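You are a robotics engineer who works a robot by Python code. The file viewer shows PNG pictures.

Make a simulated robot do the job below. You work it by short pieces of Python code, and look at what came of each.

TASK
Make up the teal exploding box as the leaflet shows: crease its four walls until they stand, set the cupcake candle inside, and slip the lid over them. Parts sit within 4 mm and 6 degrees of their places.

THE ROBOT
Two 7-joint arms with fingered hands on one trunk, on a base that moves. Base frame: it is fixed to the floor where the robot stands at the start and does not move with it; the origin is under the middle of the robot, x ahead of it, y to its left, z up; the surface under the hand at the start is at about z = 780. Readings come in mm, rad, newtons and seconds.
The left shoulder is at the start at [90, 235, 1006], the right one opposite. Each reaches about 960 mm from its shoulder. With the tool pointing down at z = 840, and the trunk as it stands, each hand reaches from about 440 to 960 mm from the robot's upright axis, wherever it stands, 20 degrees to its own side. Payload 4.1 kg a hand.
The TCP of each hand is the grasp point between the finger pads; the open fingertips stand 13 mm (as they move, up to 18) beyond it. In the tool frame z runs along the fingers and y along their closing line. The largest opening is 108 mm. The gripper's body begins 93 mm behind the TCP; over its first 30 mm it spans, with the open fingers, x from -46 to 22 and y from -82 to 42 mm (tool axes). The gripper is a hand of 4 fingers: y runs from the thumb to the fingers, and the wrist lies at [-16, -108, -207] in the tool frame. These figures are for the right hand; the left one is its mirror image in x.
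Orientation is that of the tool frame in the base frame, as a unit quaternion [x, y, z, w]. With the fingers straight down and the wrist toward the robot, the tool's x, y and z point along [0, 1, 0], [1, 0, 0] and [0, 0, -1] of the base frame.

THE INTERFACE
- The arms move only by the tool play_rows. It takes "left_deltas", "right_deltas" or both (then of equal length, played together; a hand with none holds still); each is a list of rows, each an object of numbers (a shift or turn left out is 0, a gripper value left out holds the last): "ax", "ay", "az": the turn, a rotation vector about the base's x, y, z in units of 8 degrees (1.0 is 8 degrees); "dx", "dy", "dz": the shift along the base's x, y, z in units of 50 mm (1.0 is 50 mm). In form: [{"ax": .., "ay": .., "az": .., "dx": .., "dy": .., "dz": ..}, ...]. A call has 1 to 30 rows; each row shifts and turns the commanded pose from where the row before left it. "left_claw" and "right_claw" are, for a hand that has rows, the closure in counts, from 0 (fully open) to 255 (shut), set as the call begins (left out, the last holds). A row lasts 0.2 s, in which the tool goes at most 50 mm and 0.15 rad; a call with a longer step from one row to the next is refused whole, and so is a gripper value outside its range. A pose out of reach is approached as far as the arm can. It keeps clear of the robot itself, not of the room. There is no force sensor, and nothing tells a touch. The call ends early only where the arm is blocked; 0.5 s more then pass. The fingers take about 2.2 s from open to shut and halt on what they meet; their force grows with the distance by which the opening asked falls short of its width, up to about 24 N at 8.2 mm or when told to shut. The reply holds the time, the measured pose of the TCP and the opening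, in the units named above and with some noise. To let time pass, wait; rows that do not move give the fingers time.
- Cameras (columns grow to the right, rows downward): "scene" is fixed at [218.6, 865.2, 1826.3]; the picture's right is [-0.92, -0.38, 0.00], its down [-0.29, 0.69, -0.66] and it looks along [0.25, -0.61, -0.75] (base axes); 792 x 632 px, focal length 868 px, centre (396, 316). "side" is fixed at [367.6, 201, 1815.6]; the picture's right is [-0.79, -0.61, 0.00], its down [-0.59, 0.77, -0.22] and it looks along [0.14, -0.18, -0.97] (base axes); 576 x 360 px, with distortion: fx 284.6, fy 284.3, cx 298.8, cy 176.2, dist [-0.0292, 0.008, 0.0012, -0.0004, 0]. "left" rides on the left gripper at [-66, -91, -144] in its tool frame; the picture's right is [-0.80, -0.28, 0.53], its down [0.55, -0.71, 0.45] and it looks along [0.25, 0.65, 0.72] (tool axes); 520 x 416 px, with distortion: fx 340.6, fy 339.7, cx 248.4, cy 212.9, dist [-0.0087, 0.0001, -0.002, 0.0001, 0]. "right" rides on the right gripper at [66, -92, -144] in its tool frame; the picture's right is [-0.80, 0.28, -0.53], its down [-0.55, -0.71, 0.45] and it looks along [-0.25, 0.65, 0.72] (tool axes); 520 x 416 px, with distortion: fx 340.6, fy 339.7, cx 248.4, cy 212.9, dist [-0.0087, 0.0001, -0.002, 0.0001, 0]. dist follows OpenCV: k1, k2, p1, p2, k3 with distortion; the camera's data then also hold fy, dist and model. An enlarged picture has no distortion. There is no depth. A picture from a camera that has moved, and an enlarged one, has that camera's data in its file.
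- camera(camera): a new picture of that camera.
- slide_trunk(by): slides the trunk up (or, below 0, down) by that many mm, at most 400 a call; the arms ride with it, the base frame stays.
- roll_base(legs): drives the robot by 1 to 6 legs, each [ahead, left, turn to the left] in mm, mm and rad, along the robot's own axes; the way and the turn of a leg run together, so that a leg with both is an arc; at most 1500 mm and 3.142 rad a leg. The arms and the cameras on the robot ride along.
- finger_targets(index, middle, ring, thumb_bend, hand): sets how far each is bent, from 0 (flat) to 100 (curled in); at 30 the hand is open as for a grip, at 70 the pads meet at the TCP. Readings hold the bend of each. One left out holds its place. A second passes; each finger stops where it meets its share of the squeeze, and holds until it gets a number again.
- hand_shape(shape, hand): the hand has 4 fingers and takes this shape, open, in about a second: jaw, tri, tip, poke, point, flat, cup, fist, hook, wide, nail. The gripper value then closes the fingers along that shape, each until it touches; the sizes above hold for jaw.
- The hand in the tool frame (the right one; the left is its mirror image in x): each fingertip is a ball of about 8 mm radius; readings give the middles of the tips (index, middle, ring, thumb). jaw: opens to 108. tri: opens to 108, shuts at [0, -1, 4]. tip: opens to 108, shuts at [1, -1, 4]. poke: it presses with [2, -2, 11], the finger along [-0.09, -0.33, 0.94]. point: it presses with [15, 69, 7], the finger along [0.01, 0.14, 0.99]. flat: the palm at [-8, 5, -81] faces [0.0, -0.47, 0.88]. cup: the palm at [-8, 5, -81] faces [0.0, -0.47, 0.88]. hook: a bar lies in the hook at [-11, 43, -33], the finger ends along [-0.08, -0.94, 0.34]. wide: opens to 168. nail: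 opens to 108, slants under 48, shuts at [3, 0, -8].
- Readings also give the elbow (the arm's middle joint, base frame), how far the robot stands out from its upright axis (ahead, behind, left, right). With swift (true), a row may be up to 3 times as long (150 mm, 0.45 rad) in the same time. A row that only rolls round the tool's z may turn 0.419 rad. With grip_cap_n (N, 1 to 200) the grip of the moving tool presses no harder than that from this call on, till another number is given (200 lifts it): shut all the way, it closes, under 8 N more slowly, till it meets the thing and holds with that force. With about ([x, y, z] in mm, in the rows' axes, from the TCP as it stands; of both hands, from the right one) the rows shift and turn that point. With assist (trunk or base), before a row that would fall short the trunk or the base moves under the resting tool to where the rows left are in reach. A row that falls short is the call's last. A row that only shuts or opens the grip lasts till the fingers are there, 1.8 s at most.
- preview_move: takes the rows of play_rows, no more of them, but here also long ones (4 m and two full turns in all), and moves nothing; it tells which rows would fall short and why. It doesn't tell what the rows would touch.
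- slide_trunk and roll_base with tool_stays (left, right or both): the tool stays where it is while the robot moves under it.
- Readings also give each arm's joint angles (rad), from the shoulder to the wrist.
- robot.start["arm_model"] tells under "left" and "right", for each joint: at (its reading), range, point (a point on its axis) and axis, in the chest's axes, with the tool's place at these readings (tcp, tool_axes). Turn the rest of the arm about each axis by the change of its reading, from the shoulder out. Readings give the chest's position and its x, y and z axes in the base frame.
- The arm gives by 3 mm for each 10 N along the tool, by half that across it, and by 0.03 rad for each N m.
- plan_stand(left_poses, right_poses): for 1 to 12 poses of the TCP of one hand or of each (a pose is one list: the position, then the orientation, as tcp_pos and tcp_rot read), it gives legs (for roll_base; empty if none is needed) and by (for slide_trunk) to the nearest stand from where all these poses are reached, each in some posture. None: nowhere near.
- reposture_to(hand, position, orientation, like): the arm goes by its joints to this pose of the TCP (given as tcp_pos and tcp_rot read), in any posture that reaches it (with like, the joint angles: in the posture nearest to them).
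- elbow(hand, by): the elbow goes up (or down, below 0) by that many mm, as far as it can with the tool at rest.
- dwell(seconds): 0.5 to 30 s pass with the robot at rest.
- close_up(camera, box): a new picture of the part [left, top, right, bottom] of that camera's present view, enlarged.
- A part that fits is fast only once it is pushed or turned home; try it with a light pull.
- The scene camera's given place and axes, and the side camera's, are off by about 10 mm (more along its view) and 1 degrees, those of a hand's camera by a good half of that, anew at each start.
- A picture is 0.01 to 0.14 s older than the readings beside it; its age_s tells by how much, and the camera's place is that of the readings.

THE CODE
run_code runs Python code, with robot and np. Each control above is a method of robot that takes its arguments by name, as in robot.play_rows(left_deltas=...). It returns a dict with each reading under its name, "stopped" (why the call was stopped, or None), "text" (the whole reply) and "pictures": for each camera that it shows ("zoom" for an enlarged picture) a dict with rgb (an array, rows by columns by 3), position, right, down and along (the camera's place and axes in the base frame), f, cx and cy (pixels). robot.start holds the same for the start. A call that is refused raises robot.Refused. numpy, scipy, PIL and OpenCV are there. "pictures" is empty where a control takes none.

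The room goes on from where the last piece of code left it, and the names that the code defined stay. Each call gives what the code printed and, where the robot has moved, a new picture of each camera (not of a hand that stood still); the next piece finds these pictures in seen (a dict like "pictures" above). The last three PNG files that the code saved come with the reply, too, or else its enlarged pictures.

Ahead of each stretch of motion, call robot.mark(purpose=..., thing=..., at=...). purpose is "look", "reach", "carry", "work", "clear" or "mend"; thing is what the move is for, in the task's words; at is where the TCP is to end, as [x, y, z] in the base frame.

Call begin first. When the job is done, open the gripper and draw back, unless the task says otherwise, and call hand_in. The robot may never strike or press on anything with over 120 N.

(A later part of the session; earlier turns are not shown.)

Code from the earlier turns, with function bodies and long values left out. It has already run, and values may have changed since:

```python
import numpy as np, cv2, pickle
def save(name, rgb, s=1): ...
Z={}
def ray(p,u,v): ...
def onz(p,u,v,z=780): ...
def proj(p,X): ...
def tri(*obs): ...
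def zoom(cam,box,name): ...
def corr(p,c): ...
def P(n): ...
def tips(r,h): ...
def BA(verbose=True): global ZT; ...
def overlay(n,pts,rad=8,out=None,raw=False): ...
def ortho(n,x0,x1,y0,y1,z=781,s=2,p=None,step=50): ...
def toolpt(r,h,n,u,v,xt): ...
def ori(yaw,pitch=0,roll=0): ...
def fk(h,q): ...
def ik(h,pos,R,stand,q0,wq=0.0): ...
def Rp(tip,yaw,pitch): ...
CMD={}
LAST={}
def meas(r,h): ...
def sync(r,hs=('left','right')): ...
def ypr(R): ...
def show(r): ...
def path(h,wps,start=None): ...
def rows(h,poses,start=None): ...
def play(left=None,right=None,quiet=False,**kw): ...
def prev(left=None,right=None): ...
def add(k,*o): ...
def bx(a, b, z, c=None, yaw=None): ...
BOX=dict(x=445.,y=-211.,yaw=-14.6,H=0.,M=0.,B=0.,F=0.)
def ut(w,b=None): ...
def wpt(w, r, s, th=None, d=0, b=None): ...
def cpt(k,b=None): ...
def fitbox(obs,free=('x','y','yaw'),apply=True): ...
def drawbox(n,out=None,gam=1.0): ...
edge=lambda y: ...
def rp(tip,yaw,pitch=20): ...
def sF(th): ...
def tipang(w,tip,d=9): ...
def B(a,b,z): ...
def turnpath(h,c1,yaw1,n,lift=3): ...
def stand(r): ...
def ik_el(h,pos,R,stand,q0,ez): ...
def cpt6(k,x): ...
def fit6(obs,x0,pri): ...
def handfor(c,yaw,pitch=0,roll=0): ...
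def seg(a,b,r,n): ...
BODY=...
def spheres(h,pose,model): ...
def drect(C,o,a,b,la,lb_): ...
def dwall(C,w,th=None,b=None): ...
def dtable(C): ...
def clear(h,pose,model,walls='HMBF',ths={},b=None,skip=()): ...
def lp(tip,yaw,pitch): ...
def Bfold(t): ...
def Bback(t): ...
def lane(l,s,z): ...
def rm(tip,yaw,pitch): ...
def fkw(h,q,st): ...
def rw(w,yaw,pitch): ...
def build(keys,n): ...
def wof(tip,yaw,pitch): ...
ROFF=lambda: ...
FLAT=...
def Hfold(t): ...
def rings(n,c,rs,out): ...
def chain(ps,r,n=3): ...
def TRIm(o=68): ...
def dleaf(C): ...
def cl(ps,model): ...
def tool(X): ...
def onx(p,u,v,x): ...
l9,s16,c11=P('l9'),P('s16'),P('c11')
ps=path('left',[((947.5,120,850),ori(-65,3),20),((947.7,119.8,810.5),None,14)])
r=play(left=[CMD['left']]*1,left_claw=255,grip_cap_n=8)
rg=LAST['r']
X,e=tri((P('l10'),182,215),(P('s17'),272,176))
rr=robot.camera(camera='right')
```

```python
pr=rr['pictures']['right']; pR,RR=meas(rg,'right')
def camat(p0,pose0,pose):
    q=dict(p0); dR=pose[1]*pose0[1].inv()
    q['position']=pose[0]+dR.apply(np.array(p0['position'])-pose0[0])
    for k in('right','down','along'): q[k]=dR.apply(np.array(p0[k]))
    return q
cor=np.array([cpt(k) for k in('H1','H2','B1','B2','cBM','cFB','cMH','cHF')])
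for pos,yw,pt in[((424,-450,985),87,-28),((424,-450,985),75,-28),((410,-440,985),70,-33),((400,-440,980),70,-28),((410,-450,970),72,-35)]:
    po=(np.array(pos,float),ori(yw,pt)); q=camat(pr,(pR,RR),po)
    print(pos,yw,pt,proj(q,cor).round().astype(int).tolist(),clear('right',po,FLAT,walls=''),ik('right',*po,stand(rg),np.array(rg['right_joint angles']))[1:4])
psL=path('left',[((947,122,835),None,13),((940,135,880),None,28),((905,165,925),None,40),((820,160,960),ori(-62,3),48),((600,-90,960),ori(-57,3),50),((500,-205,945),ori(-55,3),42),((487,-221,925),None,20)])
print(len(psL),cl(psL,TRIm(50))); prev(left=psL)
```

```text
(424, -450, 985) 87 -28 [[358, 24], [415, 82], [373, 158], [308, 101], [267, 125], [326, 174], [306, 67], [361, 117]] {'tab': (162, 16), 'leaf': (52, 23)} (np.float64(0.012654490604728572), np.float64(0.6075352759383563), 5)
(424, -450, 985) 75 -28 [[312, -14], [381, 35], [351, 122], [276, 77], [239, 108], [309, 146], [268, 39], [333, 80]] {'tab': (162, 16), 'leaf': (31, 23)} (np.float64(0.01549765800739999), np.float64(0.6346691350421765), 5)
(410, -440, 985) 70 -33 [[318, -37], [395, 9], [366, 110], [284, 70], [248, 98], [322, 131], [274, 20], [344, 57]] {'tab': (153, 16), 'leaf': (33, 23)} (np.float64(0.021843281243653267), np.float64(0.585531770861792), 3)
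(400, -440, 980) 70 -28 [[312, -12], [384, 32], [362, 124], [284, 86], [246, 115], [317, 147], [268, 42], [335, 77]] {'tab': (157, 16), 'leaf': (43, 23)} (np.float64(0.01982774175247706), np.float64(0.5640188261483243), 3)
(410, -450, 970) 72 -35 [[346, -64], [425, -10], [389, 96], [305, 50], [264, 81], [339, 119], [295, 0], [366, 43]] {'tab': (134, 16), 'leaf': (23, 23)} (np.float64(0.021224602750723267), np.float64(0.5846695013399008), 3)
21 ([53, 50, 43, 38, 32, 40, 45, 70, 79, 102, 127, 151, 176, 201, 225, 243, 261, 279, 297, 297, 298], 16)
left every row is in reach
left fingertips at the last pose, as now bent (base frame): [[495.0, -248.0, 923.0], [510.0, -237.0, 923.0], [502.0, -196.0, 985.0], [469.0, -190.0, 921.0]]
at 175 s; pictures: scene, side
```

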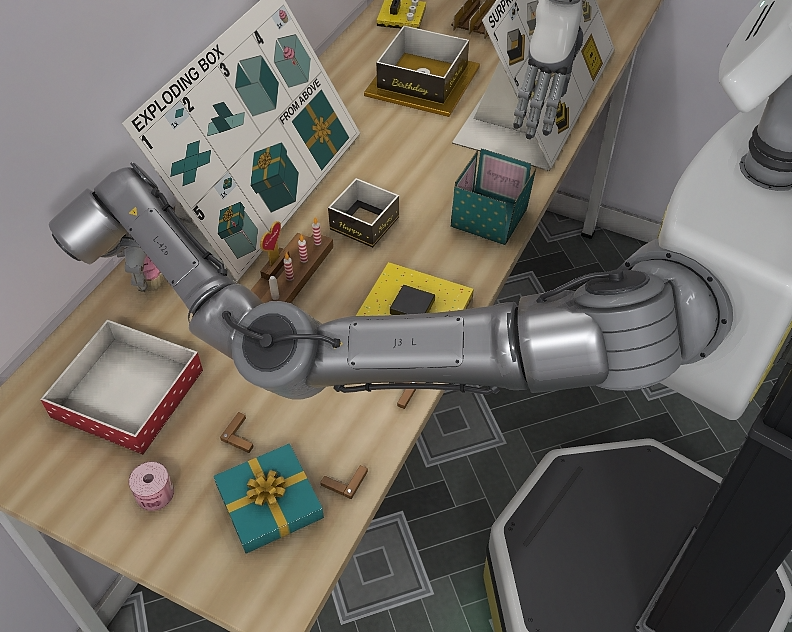

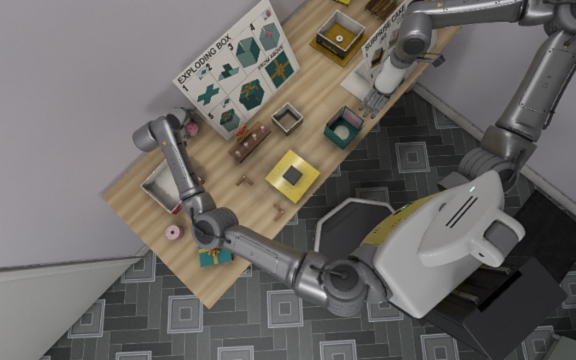

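```python
poly=np.array([(285,128),(318,108),(350,138),(400,136),(520,185),(520,416),(430,330),(290,330),(255,300),(250,245),(268,198),(300,205),(335,180)],np.int32)
def free(uv): return min(min(-cv2.pointPolygonTest(poly,(float(u),float(v)),True),u,v,520-u,416-v) for u,v in uv)
pts=np.vstack([cor,cor[:4]+[0,0,40]])
out=[]
for x in(390,410,430,450):
  for y in(-430,-460,-490):
    for z in(960,985,1010,1040):
      for yw in(60,70,80,90):
        for pt in(-28,-18,-8):
            po=(np.array((x,y,z),float),ori(yw,pt)); f=free(proj(camat(pr,(pR,RR),po),pts))
            if f<-10: continue
            c=clear('right',po,FLAT,walls='')['leaf'][0]
            C,_=spheres('right',po,FLAT); dd=np.linalg.norm(C[:,:2]-[486,-220],axis=1).min()
            if c>=35 and dd>125: out.append((round(f),x,y,z,yw,pt,c,round(dd)))
out.sort(reverse=True); print(*out[:14],sep='\n')
```

```text
(34, 430, -460, 1040, 60, -8, 46, 142)
(33, 450, -460, 1040, 70, -8, 42, 135)
(24, 430, -460, 1040, 70, -8, 59, 135)
(22, 410, -460, 1040, 60, -8, 63, 145)
(21, 450, -490, 1040, 70, -8, 41, 165)
(21, 410, -490, 1040, 60, -8, 62, 175)
(20, 430, -490, 1040, 60, -8, 45, 172)
(14, 390, -460, 1040, 60, -8, 80, 148)
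(13, 410, -460, 1040, 70, -8, 76, 137)
(12, 430, -490, 1040, 70, -8, 58, 165)
(11, 390, -490, 1010, 60, -8, 64, 177)
(10, 450, -490, 1040, 80, -8, 55, 158)
(7, 430, -460, 1010, 70, -8, 44, 135)
(7, 390, -490, 1040, 60, -8, 80, 177)
at 175 s; pictures: none, as the robot has not moved
```

```python
psR=path('right',[((420,-455,1035),ori(66,-8),14,3.5)])
print(len(psR),[clear('right',p,FLAT,walls='')['leaf'][0] for p in psR])
t=robot.preview_move(right_deltas=rows('right',psR))['text']; print(t)
assert 'every row is in reach' in t
robot.mark(purpose='carry',thing='cupcake candle',at=[486,-220,812])
r=play(left=psL,right=psR); print(r['left_fingertips'],r['left_joint angles'],r['right_joint angles'])
zoom('left',[130,120,400,416],'l11'); zoom('scene',[415,100,575,250],'c13'); zoom('right',[100,20,380,260],'r9')
```

```text
9 [103, 95, 88, 81, 75, 69, 64, 61, 60]
every row is in reach
right fingertips at the last pose, as now bent (base frame): [[452.0, -352.0, 1047.0], [478.0, -353.0, 1040.0], [496.0, -370.0, 1046.0], [425.0, -415.0, 1059.0]]
l [ 484.8 -221.1  925.2] [-54.8   3.1  -0. ] err [-2.2 -0.1  0.2] [-0.1 -0.   0.2] open 42.5 bend [55.0, 55.0, 100.0, 54.0] elb [575.2, 165.7, 989.7]
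r [ 422.4 -453.4 1035.5] [65.9 -8.1  0.1] err [2.4 1.6 0.5] [-0.   0.2 -0.1] open 54.5 bend [0.0, 0.0, 0.0, 97.0] elb [69.3, -582.8, 1264.1]
t 180.2
[[-10.1, 27.5, 3.6], [10.1, 27.8, 3.6], [27.2, -3.9, -70.9], [2.7, -33.3, 3.6]] [1.197, 0.372, -1.077, 2.293, 0.719, -1.695, 1.206] [2.101, 1.723, -2.114, 1.81, -0.749, 1.215, 1.944]
at 180 s; pictures: scene, right, left, side, l11.png, c13.png, r9.png
```

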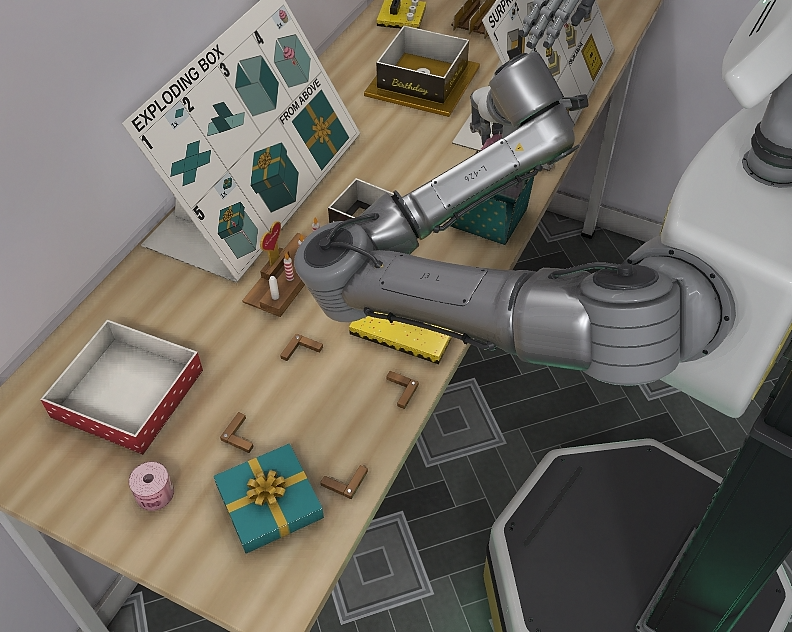

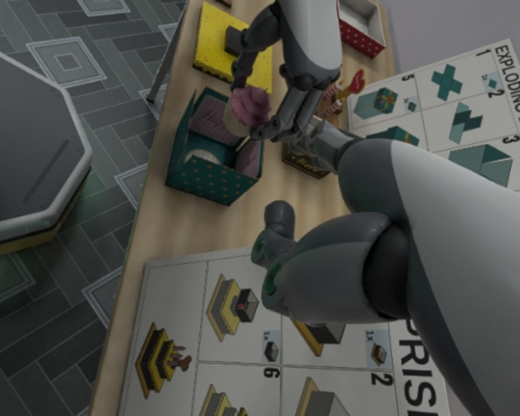

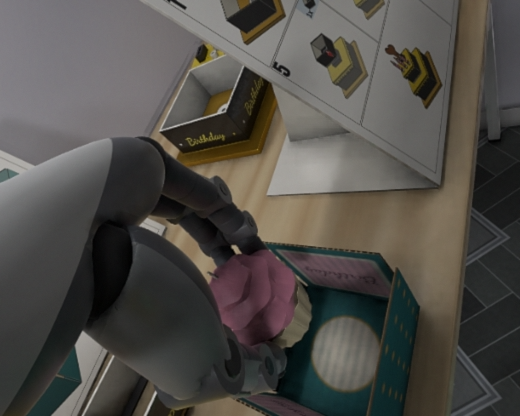

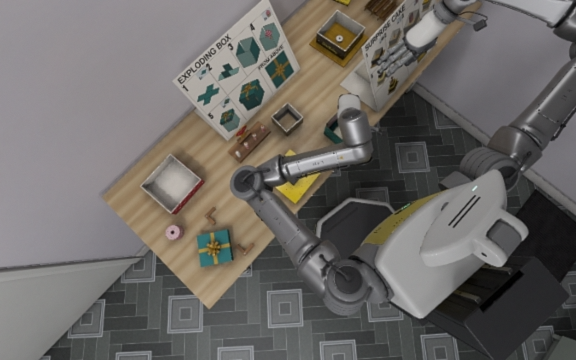

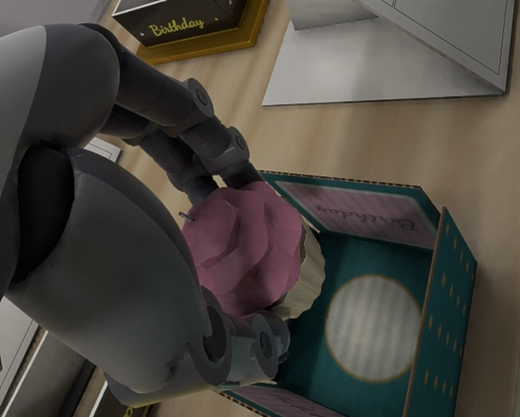

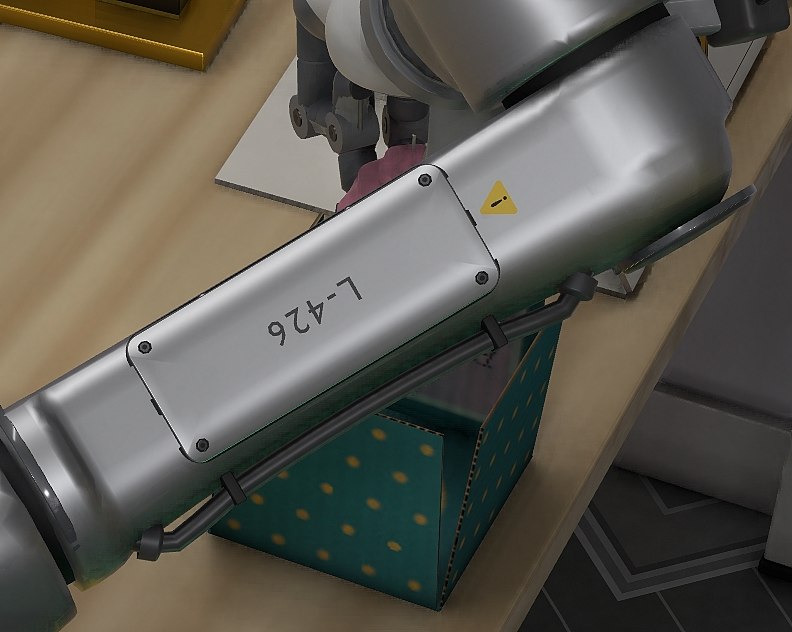

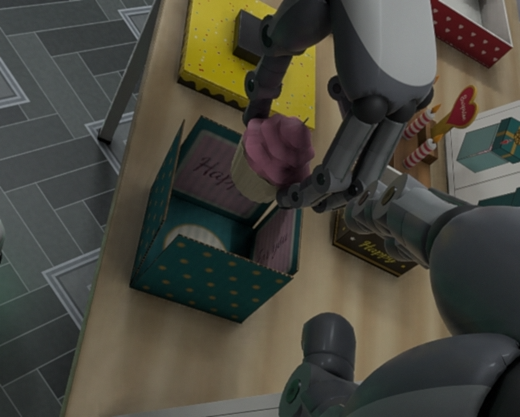

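```python
pL,RL=meas(r,'left')
X,e=tri((P('l11'),180,213),(P('c13'),413,135),(P('r9'),307,118)); print('wick',X,e,tool(X))
X2,e=tri((P('l11'),180,213),(P('c13'),413,135)); print(X2,e,tool(X2))
p=P('l11'); cp=np.array([onz(p,u,v,781.8) for u,v in[(325,325),(372,274),(375,383),(339,289),(340,364),(408,288),(405,373)]])
def circ(cp):
    A=np.c_[2*cp[:,:2],np.ones(len(cp))]; s=np.linalg.lstsq(A,(cp[:,:2]**2).sum(1),rcond=None)[0]; return s[:2],np.sqrt(s[2]+s[:2]@s[:2])
print('circle',circ(cp))
print('corners',[(k,(onz(p,u,v,cpt(k)[2])-cpt(k)).round(1)) for k,u,v in[('B1',260,171),('B2',420,187),('M1',443,207),('cBM',477,262)]])
drawbox('l11','ov1.png',0.7); drawbox('r9','ov2.png',0.7)
zoom('right',[205,70,300,150],'r10')
```

```text
wick [ 484.  -218.8  962.8] [0.5, 0.2, 0.7] [  0.7  -0.3 -37.6]
[ 484.3 -218.7  963.1] [0.1, 0.1] [  0.9  -0.2 -38. ]
circle (array([ 484. , -219.8]), np.float64(30.11941022895677))
corners [('B1', array([-2.8,  0.8,  0. ])), ('B2', array([-0.9,  0.6,  0. ])), ('M1', array([-0.2,  0.3,  0. ])), ('cBM', array([-1.6,  0.9,  0. ]))]
at 180 s; pictures: ov1.png, ov2.png, r10.png
```

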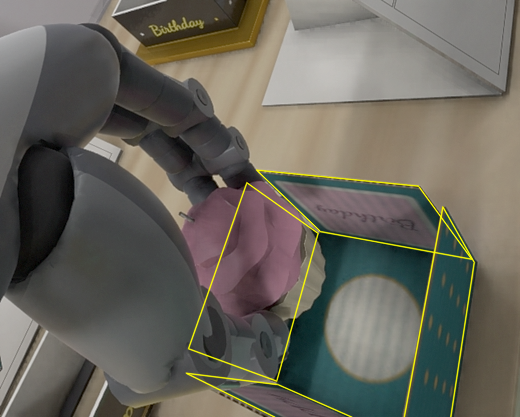

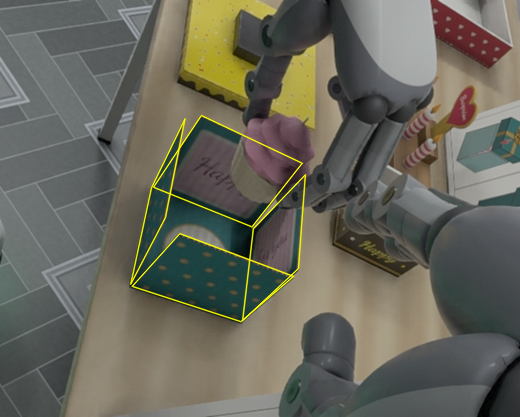

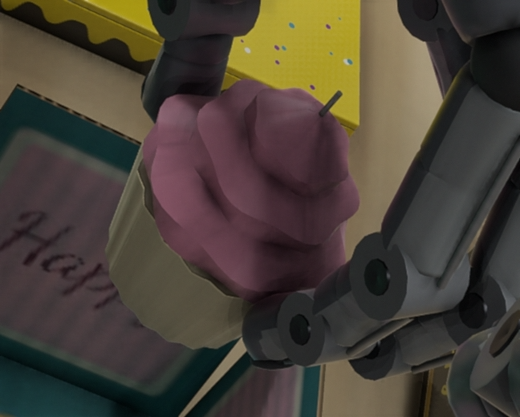

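```python
def rings2(n,wick,out,ax=np.array([0,0,1.]),gam=0.75):
    p=P(n); im=np.ascontiguousarray((255*(Z[n]['rgb']/255.)**gam).astype(np.uint8)); a=np.linspace(0,2*np.pi,60)
    for (h_,rad),col in zip([(0,20),(26.5,25),(33.5,25.5),(52,12)],[(255,255,0),(0,255,0),(0,255,255),(0,0,255)]):
        c=wick+ax*(h_-66.5); q=proj(p,c+np.c_[rad*np.cos(a),rad*np.sin(a),np.zeros(60)])
        cv2.polylines(im,[np.round(q*8).astype(np.int32)],True,col,1,cv2.LINE_AA,3)
    if out: save(out,im)
    return im
save('ov1.png',np.hstack([rings2('r10',X,None),rings2('l11',X,None)]))
l11,r10,c13=P('l11'),P('r10'),P('c13')
for nm,o in[('idx PIP',((l11,201,98),(r10,376,275))),('idx DIP',((l11,238,143),(r10,301,327))),('wick',((l11,180,213),(r10,339,93)))]:
    Y,e=tri(*o); print(nm,tool(Y).round(1),e)
print('mid PIP',onx(r10,473,312,1.5).round(1),onx(c13,296,115,20).round(1),'mid DIP',onx(c13,335,130,19).round(1))
print('thumb',onx(l11,215,333,-10).round(1),onx(l11,265,343,-7).round(1))
HOLD=chain([(6,28,-82),(10,41,-38),(10,38,-11)],9.5)+[((10,27.5,3.6),8)]+chain([(-12,28,-82),(-11,53,-39),(-10,42,-11)],9.5)+[((-10,27.8,3.6),8)]+chain([(-32,33,-92),(-29,15,-47),(-27,-4,-70)],10)+chain([(5,-30,-100),(-1,-42,-50)],15)+chain([(-1,-42,-50),(-3,-42,-17)],11)+[((-2.7,-33.3,3.6),8)]+BODY
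for yw in(-50,-55,-60):
    for z in(835,811): print(yw,z,clear('left',(np.array([486.6,-221.9,z]),ori(yw,3)),HOLD))
```

```text
idx PIP [-19.4  40.2 -37.3] [0.4, 0.4]
idx DIP [-17.2  34.5 -10.5] [0.4, 0.4]
wick [  0.8  -0.2 -37.8] [0.3, 0.3]
mid PIP [  1.5  53.  -34.8] [20.  75.  12.2] mid DIP [ 19.   33.  -15.5]
thumb [-10.  -47.2 -53.4] [ -7.  -44.2 -22.1]
-50 835 {'H': (9, 26), 'M': (12, 26), 'B': (6, 3), 'F': (-6, 11), 'tab': (42, 31), 'leaf': (112, 3)}
-50 811 {'H': (7, 26), 'M': (9, 26), 'B': (5, 3), 'F': (-6, 11), 'tab': (18, 31), 'leaf': (115, 3)}
-55 835 {'H': (7, 26), 'M': (14, 26), 'B': (4, 3), 'F': (-4, 11), 'tab': (42, 31), 'leaf': (110, 3)}
-55 811 {'H': (5, 26), 'M': (12, 26), 'B': (4, 3), 'F': (-4, 11), 'tab': (18, 31), 'leaf': (113, 3)}
-60 835 {'H': (5, 26), 'M': (17, 26), 'B': (3, 3), 'F': (-1, 11), 'tab': (42, 31), 'leaf': (109, 3)}
-60 811 {'H': (3, 26), 'M': (15, 26), 'B': (2, 3), 'F': (-1, 11), 'tab': (18, 31), 'leaf': (111, 3)}
at 180 s; pictures: ov1.png
```

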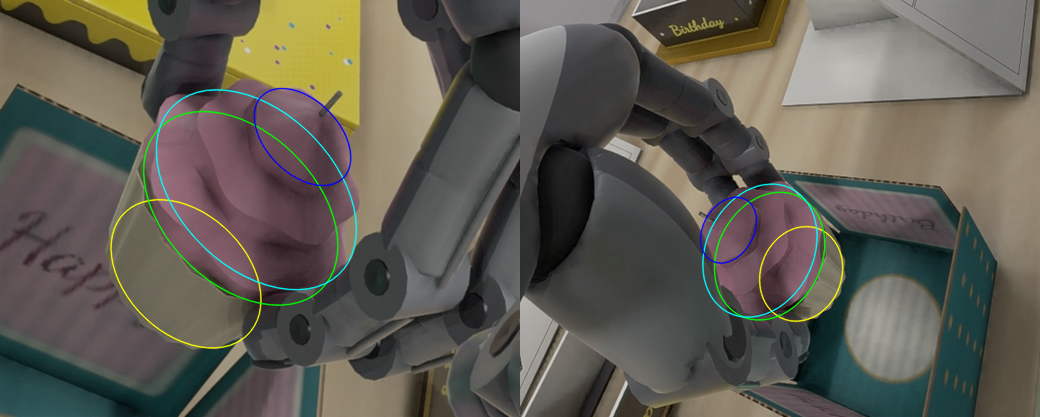

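```python
robot.mark(purpose='carry',thing='cupcake candle',at=[486,-222,811])
ps=path('left',[((485.5,-221.5,880),ori(-61,3),18,4),((484.5,-221.5,845),None,14),((485.5,-222,823),None,8)])
r=play(left=ps); print(r['left_fingertips'])
zoom('left',[130,120,520,416],'l12'); zoom('scene',[425,140,560,248],'c14'); zoom('right',[140,50,320,220],'r11')
drawbox('l12','l12.png',0.7); drawbox('c14','c14.png'); drawbox('r11','r11.png',0.7)
```

```text
l [ 485.5 -220.2  822.8] [-60.9   3.1   0.1] err [ 0.   1.8 -0.2] [-0.  -0.2  0.1] open 42.6 bend [56.0, 56.0, 100.0, 54.0] elb [552.5, 197.9, 926.8]
r [ 422.3 -453.6 1035.4] [65.9 -8.1  0.1] err [2.3 1.4 0.4] [-0.   0.2 -0.1] open 54.4 bend [0.0, 0.0, 0.0, 97.0] elb [73.3, -578.9, 1263.2]
t 183.2
[[-8.7, 26.7, 3.9], [8.1, 27.3, 4.2], [27.2, -3.9, -70.9], [2.7, -33.3, 3.6]]
at 183 s; pictures: scene, left, side, l12.png, c14.png, r11.png
```

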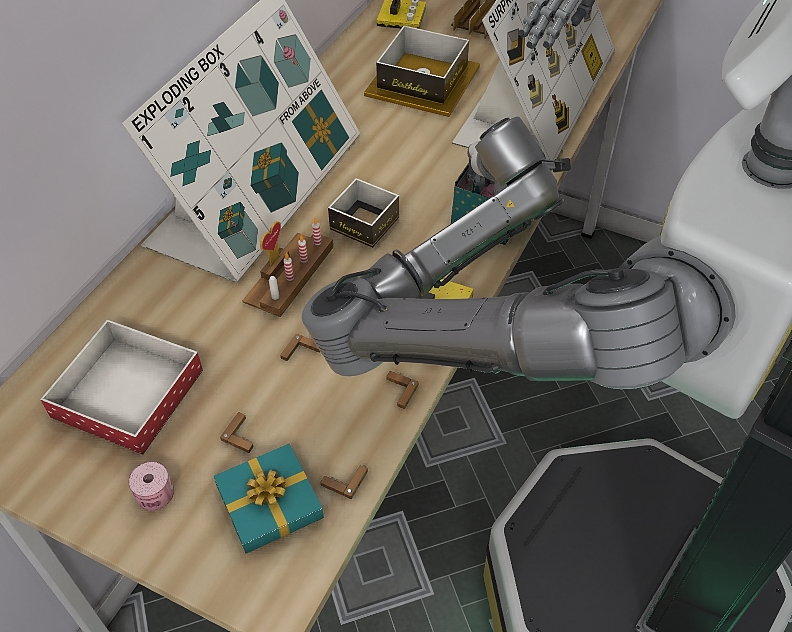

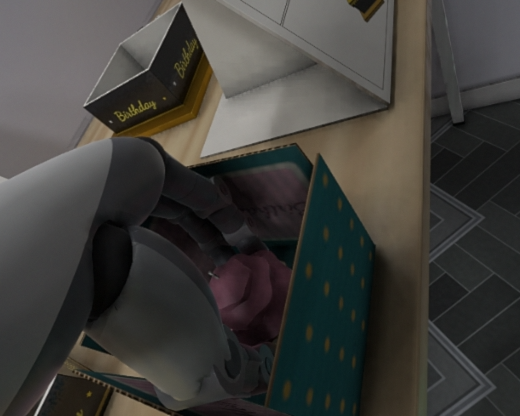

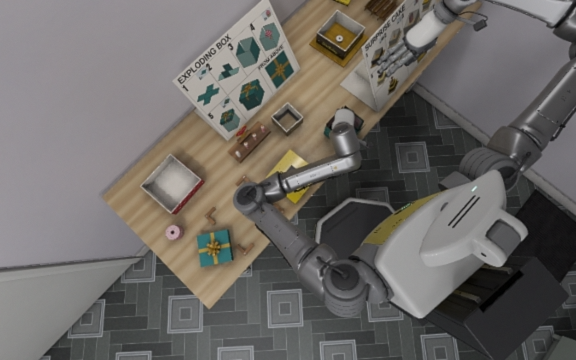

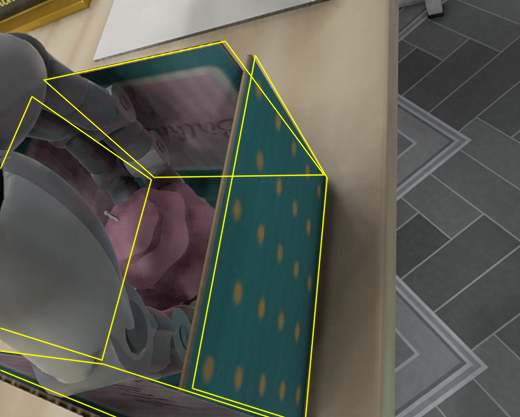

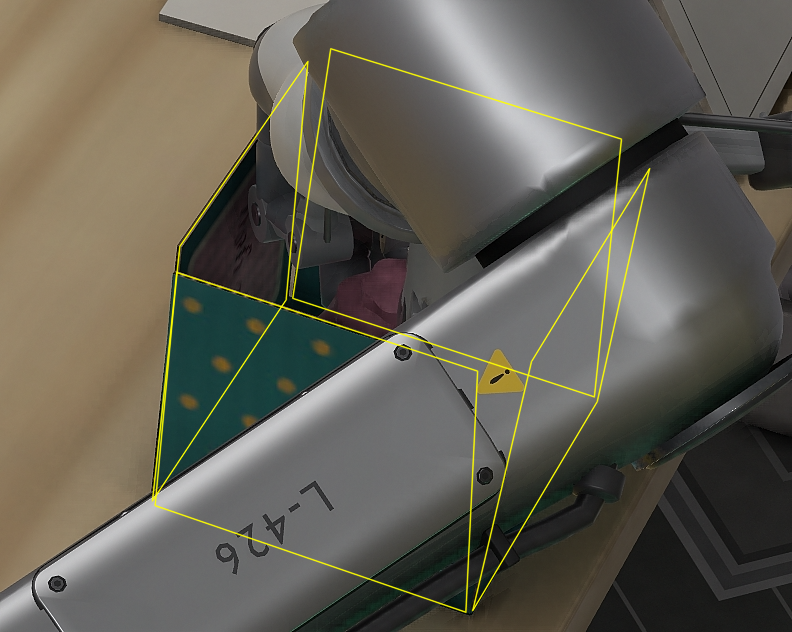

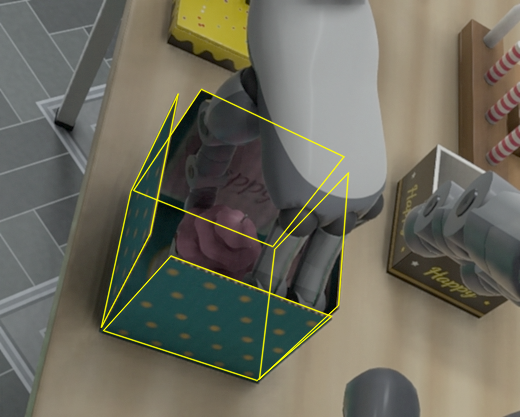

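```python
pL,RL=meas(r,'left')
zoom('right',[190,105,260,160],'r12')
print('pred',pL+RL.apply([0.8,-0.2,-37.8]))
print(onz(P('l12'),105,212,pL[2]+37.8))
p=P('l12')
for k,u,v in[('B2',225,41),('M1',252,54),('cBM',326,177)]: print(k,proj(p,cpt(k))[0].round(1),(onz(p,u,v,cpt(k)[2])-cpt(k)).round(1))
print(proj(P('r12'),pL+RL.apply([0.8,-0.2,-37.8])))
```

```text
pred [ 485.  -217.9  860.5]
[ 484.9 -218.8  860.6]
B2 [224.9  40.8] [-0.1  0.1  0. ]
M1 [254.9  55. ] [ 1.  -0.7  0. ]
cBM [326.8 175.3] [0.4 0.8 0. ]
[[270.1 241.9]]
at 183 s; pictures: r12.png
```

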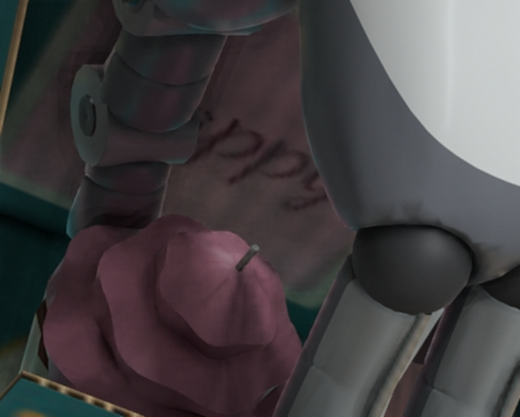

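```python
ps=path('left',[((487.3,-223,816),None,7),((487.3,-223,811),None,3)])
r=play(left=ps); print(r['left_fingertips'])
zoom('left',[130,120,520,416],'l13'); zoom('right',[140,50,320,220],'r13')
robot.mark(purpose='clear',thing='cupcake candle',at=[486,-220,811])
r=play(left=[CMD['left']]*3,left_claw=118); print(r['left_fingertips'])
zoom('left',[130,120,520,416],'l14'); zoom('right',[140,50,320,220],'r14'); zoom('scene',[425,140,560,248],'c15')
save('ov1.png',np.hstack([drawbox('l13',None,0.7),drawbox('l14',None,0.7)])); save('ov2.png',np.hstack([drawbox('r13',None,0.7),drawbox('r14',None,0.7)])); drawbox('c15','ov3.png')
```

```text
l [ 485.5 -220.8  812.2] [-60.9   3.1   0.1] err [-1.8  2.2  1.2] [-0.  -0.2  0.1] open 43.0 bend [56.0, 56.0, 100.0, 54.0] elb [549.6, 198.1, 920.1]
r [ 422.3 -453.7 1035.4] [66.  -8.   0.2] err [2.3 1.3 0.4] [ 0.1  0.2 -0.1] open 54.6 bend [0.0, 0.0, 0.0, 95.0] elb [73.3, -578.9, 1263.2]
t 184.5
[[-8.7, 26.7, 3.9], [8.1, 27.3, 4.2], [27.2, -3.9, -70.9], [2.7, -33.3, 3.6]]
l [ 485.5 -220.8  812.5] [-60.9   3.1   0.1] err [-1.8  2.2  1.5] [-0.  -0.2  0.1] open 57.9 bend [49.0, 49.0, 95.0, 48.0] elb [550.8, 199.7, 921.8]
r [ 422.3 -453.6 1035.4] [66.  -8.   0.2] err [2.3 1.4 0.4] [ 0.1  0.2 -0.1] open 54.6 bend [0.0, 0.0, 0.0, 97.0] elb [73.3, -578.9, 1263.2]
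t 186.3
[[-9.5, 35.6, 3.7], [8.3, 35.8, 3.4], [26.7, -7.9, -60.5], [3.8, -37.0, 2.7]]
at 186 s; pictures: scene, left, side, ov1.png, ov2.png, ov3.png
```

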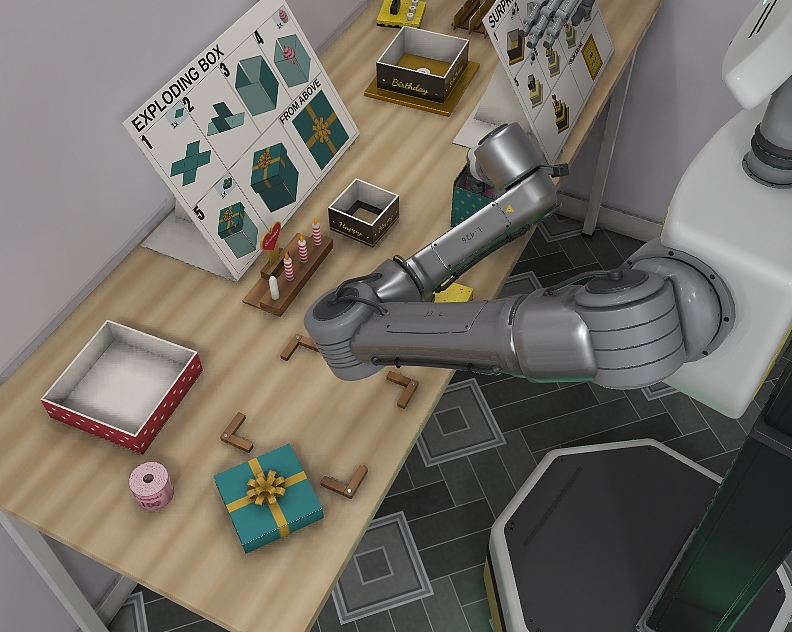

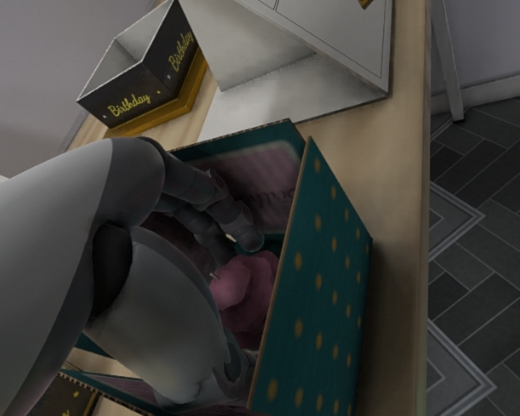

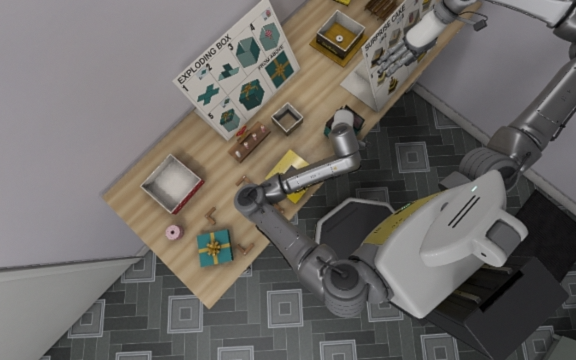

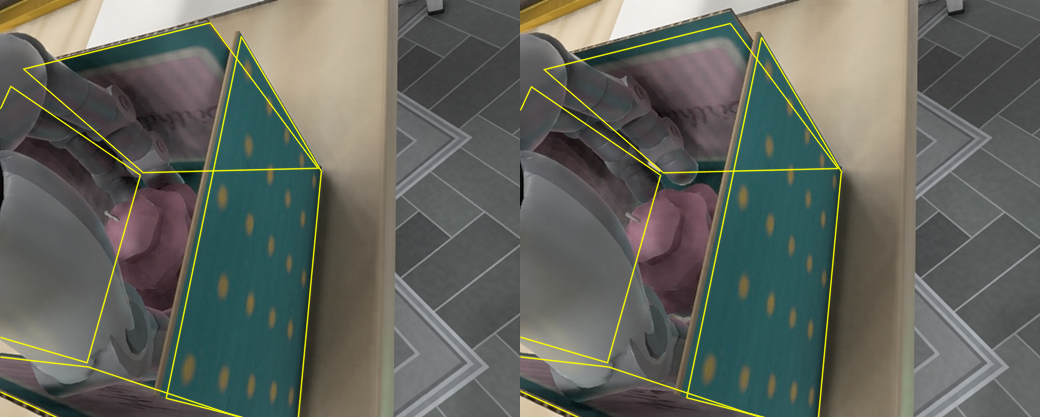

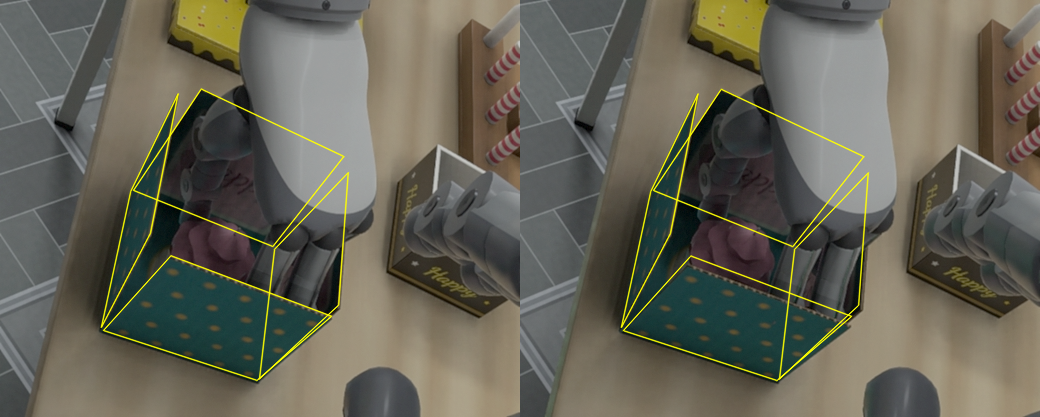

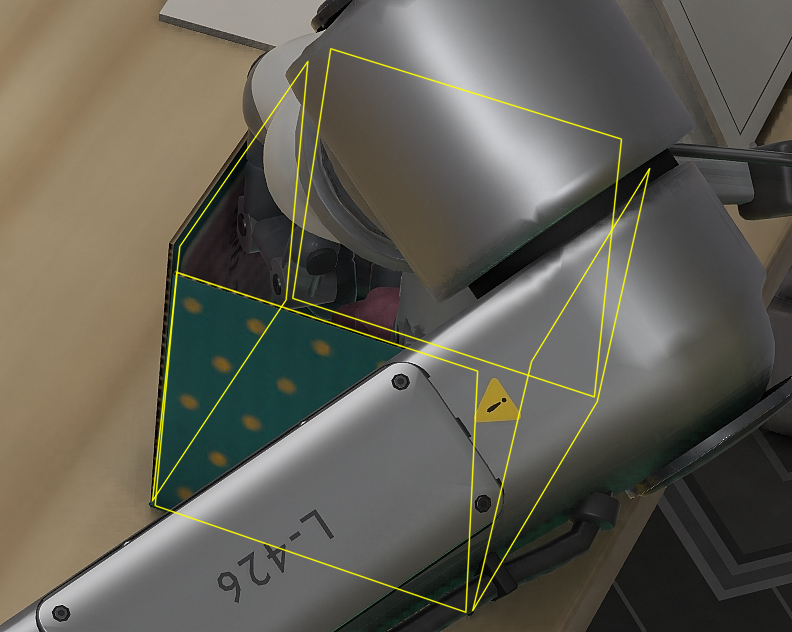

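```python
robot.mark(purpose='clear',thing='cupcake candle',at=[486,-220,908])
ps=path('left',[((486.3,-221.3,822),None,6),((485.8,-220.8,850),None,14),((486,-221.5,908),None,24)])
r=play(left=ps); print(r['left_fingertips'])
zoom('left',[170,180,470,416],'l15'); zoom('right',[140,50,320,220],'r15'); zoom('scene',[425,140,560,248],'c16')
drawbox('l15','l15.png',0.7); drawbox('r15','r15.png',0.7); drawbox('c16','c16.png')
```

```text
l [ 485.7 -221.7  907.8] [-60.9   3.1   0.1] err [-0.3 -0.2 -0.2] [-0.  -0.2  0.1] open 57.8 bend [49.0, 49.0, 95.0, 48.0] elb [572.2, 181.0, 979.5]
r [ 422.3 -453.6 1035.4] [65.9 -8.1  0.1] err [2.3 1.4 0.4] [-0.   0.2 -0.1] open 54.5 bend [0.0, 0.0, 0.0, 97.0] elb [73.3, -578.9, 1263.2]
t 188.5
[[-9.5, 35.6, 3.7], [9.5, 37.2, 3.6], [26.7, -7.9, -60.5], [3.8, -37.0, 2.7]]
at 188 s; pictures: scene, left, side, l15.png, r15.png, c16.png
```

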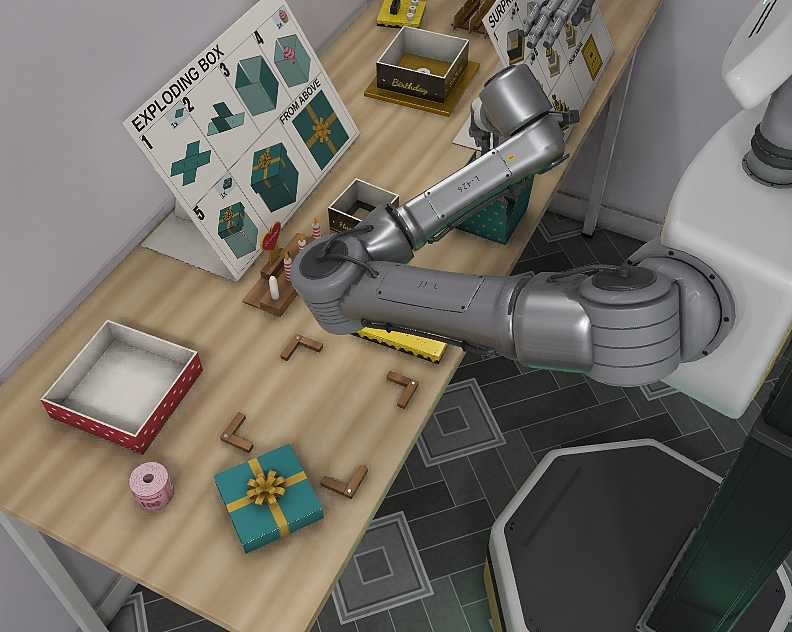

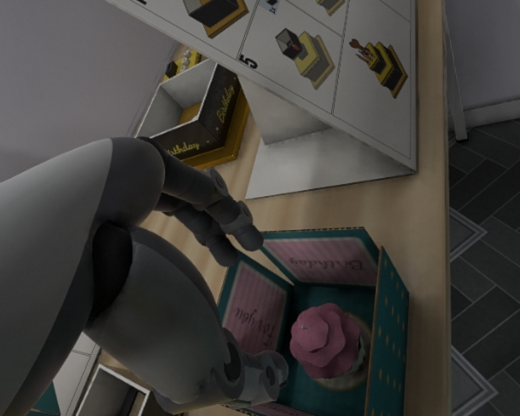

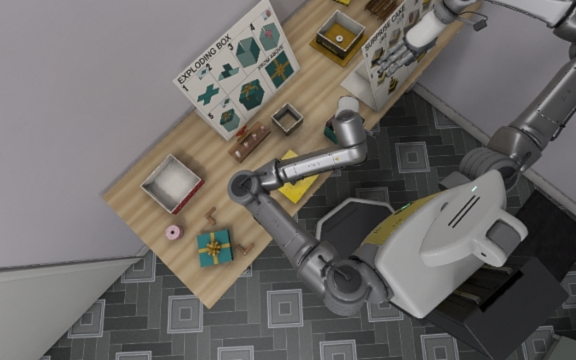

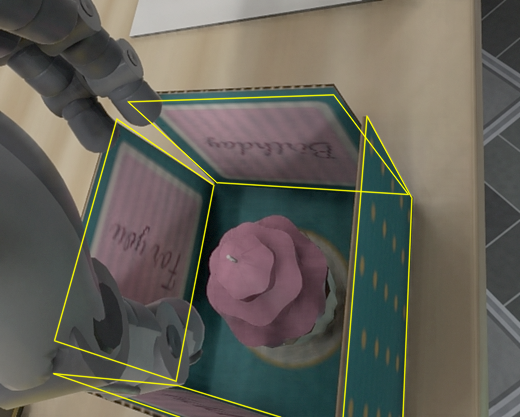

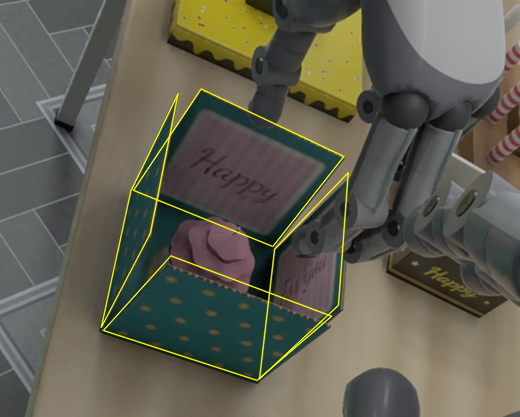

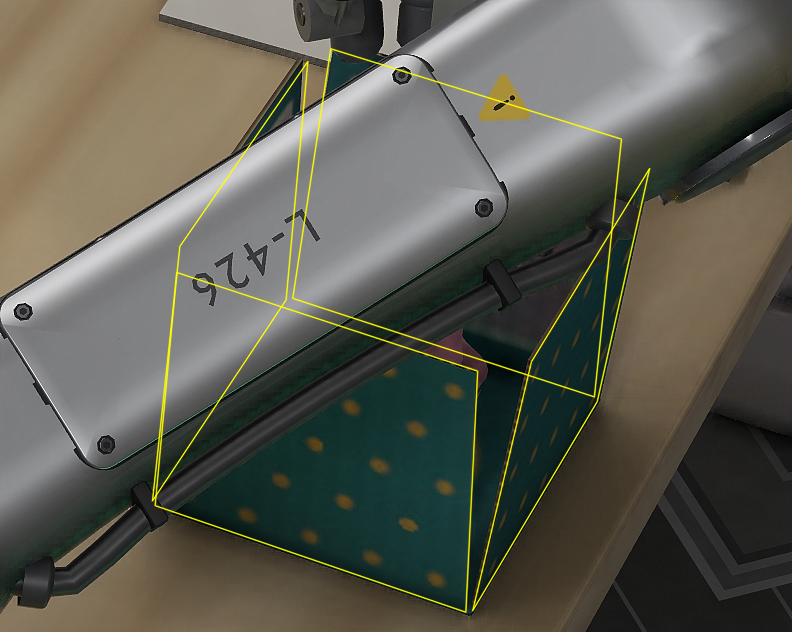

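```python
zoom('right',[190,105,250,160],'r16'); zoom('left',[270,280,390,400],'l16')
print(onz(P('l15'),228,256,848.3))
obs=[('B2','l15',334,84),('M1','l15',365,115),('cBM','l15',411,194),('B2','r15',168,262),('B1','r15',331,324),('F2','r15',348,173),('F2','c16',302,58),('cMH','c16',471,613),('cBM','c16',599,402),('M2','c16',529,364),('H1','c16',478,370),('cHF','c16',152,505)]
obs=[o for o in obs if not(o[0]=='F2' and o[1]=='r15')]
B0=dict(BOX); fitbox(obs,free=('x','y','yaw','H','M','B','F'),apply=False)
p=P('l16'); im=rings2('l16',np.array([BOX['x'],BOX['y'],848.3]),None,gam=0.6); a=np.linspace(0,2*np.pi,60)
q=proj(p,np.c_[BOX['x']+30*np.cos(a),BOX['y']+30*np.sin(a),np.full(60,781.8)]); cv2.polylines(im,[np.round(q*8).astype(np.int32)],True,(255,0,0),1,cv2.LINE_AA,3)
for X_ in ([BOX['x'],BOX['y'],848.3],): cv2.circle(im,tuple(proj(p,X_)[0].round().astype(int)),3,(255,255,255),1)
save('ov1.png',im)
```

```text
[ 484.7 -219.3  848.3]
{'x': 485.7, 'y': -220.1, 'yaw': 85.4, 'H': 87.3, 'M': 86.7, 'B': 85.9, 'F': 90.0}
[('B2', 'l15', [0.3, -0.1]), ('M1', 'l15', [-0.0, 0.2]), ('cBM', 'l15', [0.4, 0.6]), ('B2', 'r15', [0.3, 0.5]), ('B1', 'r15', [-0.4, -0.7]), ('F2', 'c16', [-0.1, 0.4]), ('cMH', 'c16', [-0.4, 0.0]), ('cBM', 'c16', [-0.2, -0.9]), ('M2', 'c16', [0.3, -1.0]), ('H1', 'c16', [0.2, 0.1]), ('cHF', 'c16', [-0.2, -0.6])]
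at 188 s; pictures: r16.png, l16.png, ov1.png
```

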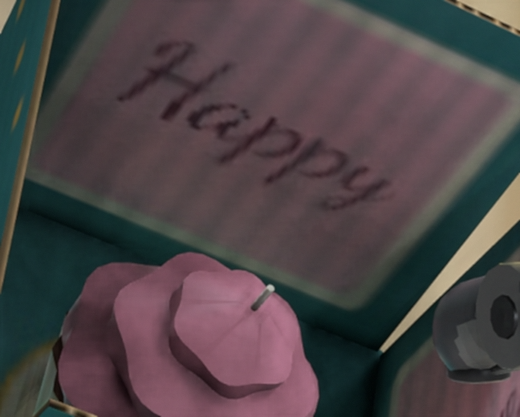

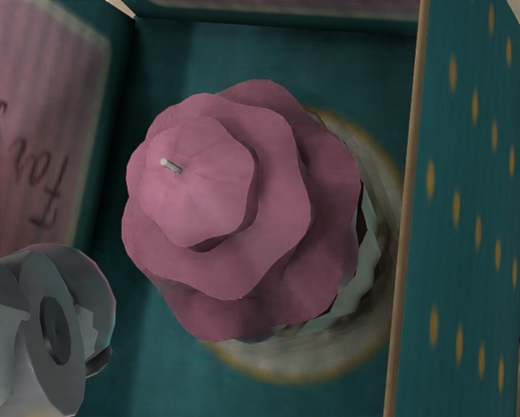

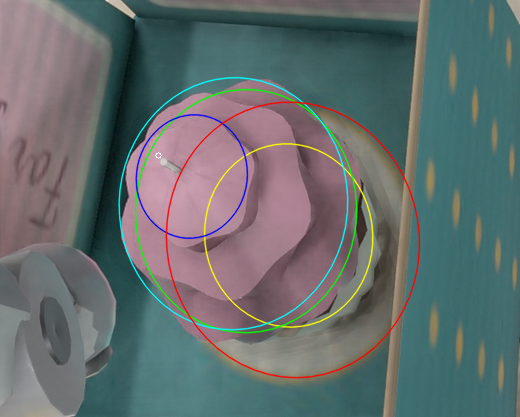

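```python
fitbox(obs,free=('x','y','yaw','H','M','B','F'))
yb=BOX['yaw']; C0=np.array([BOX['x'],BOX['y'],0])
def sqpose(yaw,z,dx=-6,dy=0): R=ori(yaw); return C0+[0,0,z]+R.apply([dx,dy,0]),R
p1=sqpose(yb-180,863); p2=sqpose(yb-90,863)
LO=np.array([-1,1,0.5])
psA=path('left',[(p1[0]-LO+[0,0,30],p1[1],15,8),(p1[0]-LO,None,15)])
psB=path('left',[(p1[0]-LO+[0,0,25],None,13),(p2[0]-LO+[0,0,25],p2[1],30,8.4),(p2[0]-LO,None,13)],start=psA[-1])
t=robot.preview_move(left_deltas=rows('left',psA+psB))['text']; print(t); assert 'every row is in reach' in t
robot.mark(purpose='reach',thing='left and right walls of the box',at=[float(v) for v in p1[0].round()])
r=robot.hand_shape(shape='wide',hand='left'); print(r['left_opening'],r['left_fingertips'])
r=play(left=psA,left_claw=55); print(r['left_fingertips']); print(tips(r,'left').round(1))
zoom('right',[130,40,330,230],'r17'); drawbox('r17','r17.png',0.7)
```

```text
{'x': 485.7, 'y': -220.1, 'yaw': 85.4, 'H': 87.3, 'M': 86.7, 'B': 85.9, 'F': 90.0}
[('B2', 'l15', [0.3, -0.1]), ('M1', 'l15', [-0.0, 0.2]), ('cBM', 'l15', [0.4, 0.6]), ('B2', 'r15', [0.3, 0.5]), ('B1', 'r15', [-0.4, -0.7]), ('F2', 'c16', [-0.1, 0.4]), ('cMH', 'c16', [-0.4, 0.0]), ('cBM', 'c16', [-0.2, -0.9]), ('M2', 'c16', [0.3, -1.0]), ('H1', 'c16', [0.2, 0.1]), ('cHF', 'c16', [-0.2, -0.6])]
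every row is in reach
left fingertips at the last pose, as now bent (base frame): [[520.0, -238.0, 859.0], [523.0, -220.0, 859.0], [479.0, -198.0, 923.0], [449.0, -219.0, 860.0]]
157.3 [[-8.3, 91.1, -17.4], [9.7, 91.7, -17.0], [28.5, 83.8, -17.7], [10.4, -88.9, -13.6]]
l [ 481.1 -220.4  862.6] [-94.7  -0.    0. ] err [0.4 0.2 0.1] [ 0.   0.  -0.1] open 130.8 bend [24.0, 24.0, 23.0, 0.0] elb [574.6, 211.4, 978.9]
r [ 422.3 -453.7 1035.4] [66.  -8.   0.2] err [2.3 1.3 0.4] [ 0.1  0.2 -0.1] open 54.7 bend [0.0, 0.0, 0.0, 97.0] elb [71.3, -579.5, 1263.4]
t 191.3
[[-8.5, 73.8, -2.9], [9.8, 74.5, -3.1], [27.0, 74.5, -6.5], [9.0, -73.3, -3.9]]
[[ 466.6 -293.3  865.5]
 [ 484.8 -295.5  865.7]
 [ 501.9 -296.9  869.1]
 [ 496.1 -148.1  866.5]]
at 191 s; pictures: scene, left, side, r17.png
```

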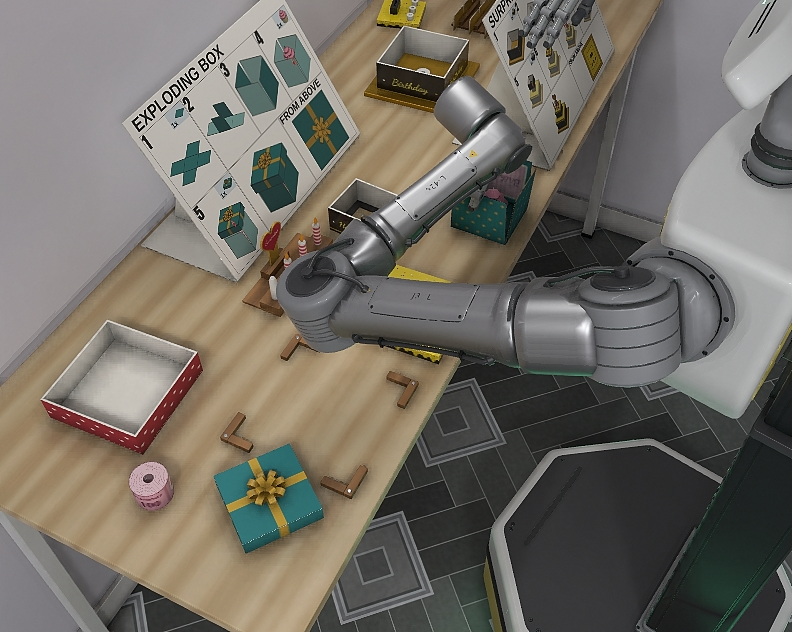

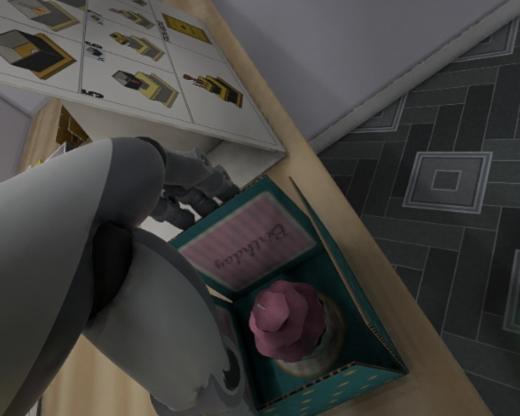

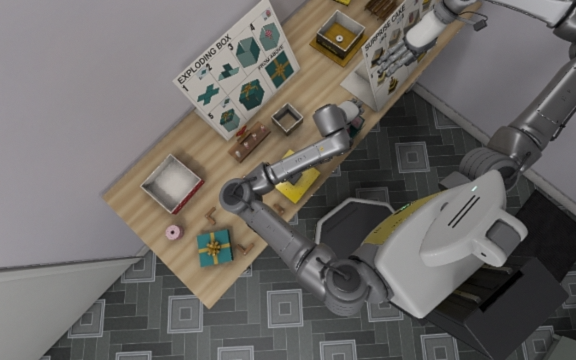

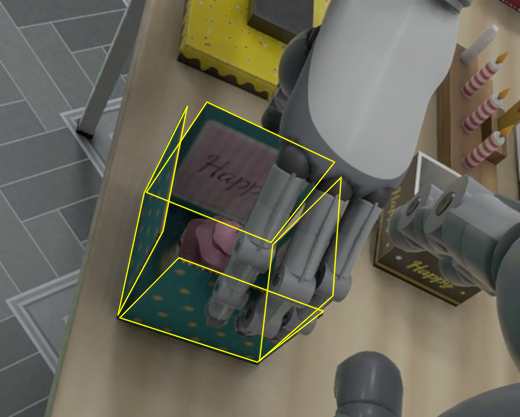

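```python
robot.mark(purpose='work',thing='left and right walls of the box',at=[481,-220,863])
r=play(left=[CMD['left']],left_claw=108); print(r['left_fingertips'])
zoom('right',[130,40,330,230],'r18'); zoom('left',[150,150,450,416],'l17'); zoom('scene',[425,140,560,248],'c17')
drawbox('r18','r18.png',0.7); drawbox('l17','l17.png',0.7); drawbox('c17','c17.png')
```

```text
l [ 481.4 -220.5  862.8] [-94.7  -0.    0. ] err [0.7 0.1 0.3] [ 0.   0.  -0.1] open 99.9 bend [34.0, 34.0, 34.0, 31.0] elb [574.6, 211.4, 978.9]
r [ 422.3 -453.6 1035.4] [65.9 -8.1  0.1] err [2.3 1.4 0.4] [-0.   0.2 -0.1] open 54.5 bend [0.0, 0.0, 0.0, 97.0] elb [71.3, -579.5, 1263.4]
t 192.4
[[-9.1, 56.3, 4.4], [10.2, 55.6, 3.9], [26.2, 56.5, -0.1], [6.7, -59.6, 1.7]]
at 193 s; pictures: scene, left, side, r18.png, l17.png, c17.png
```

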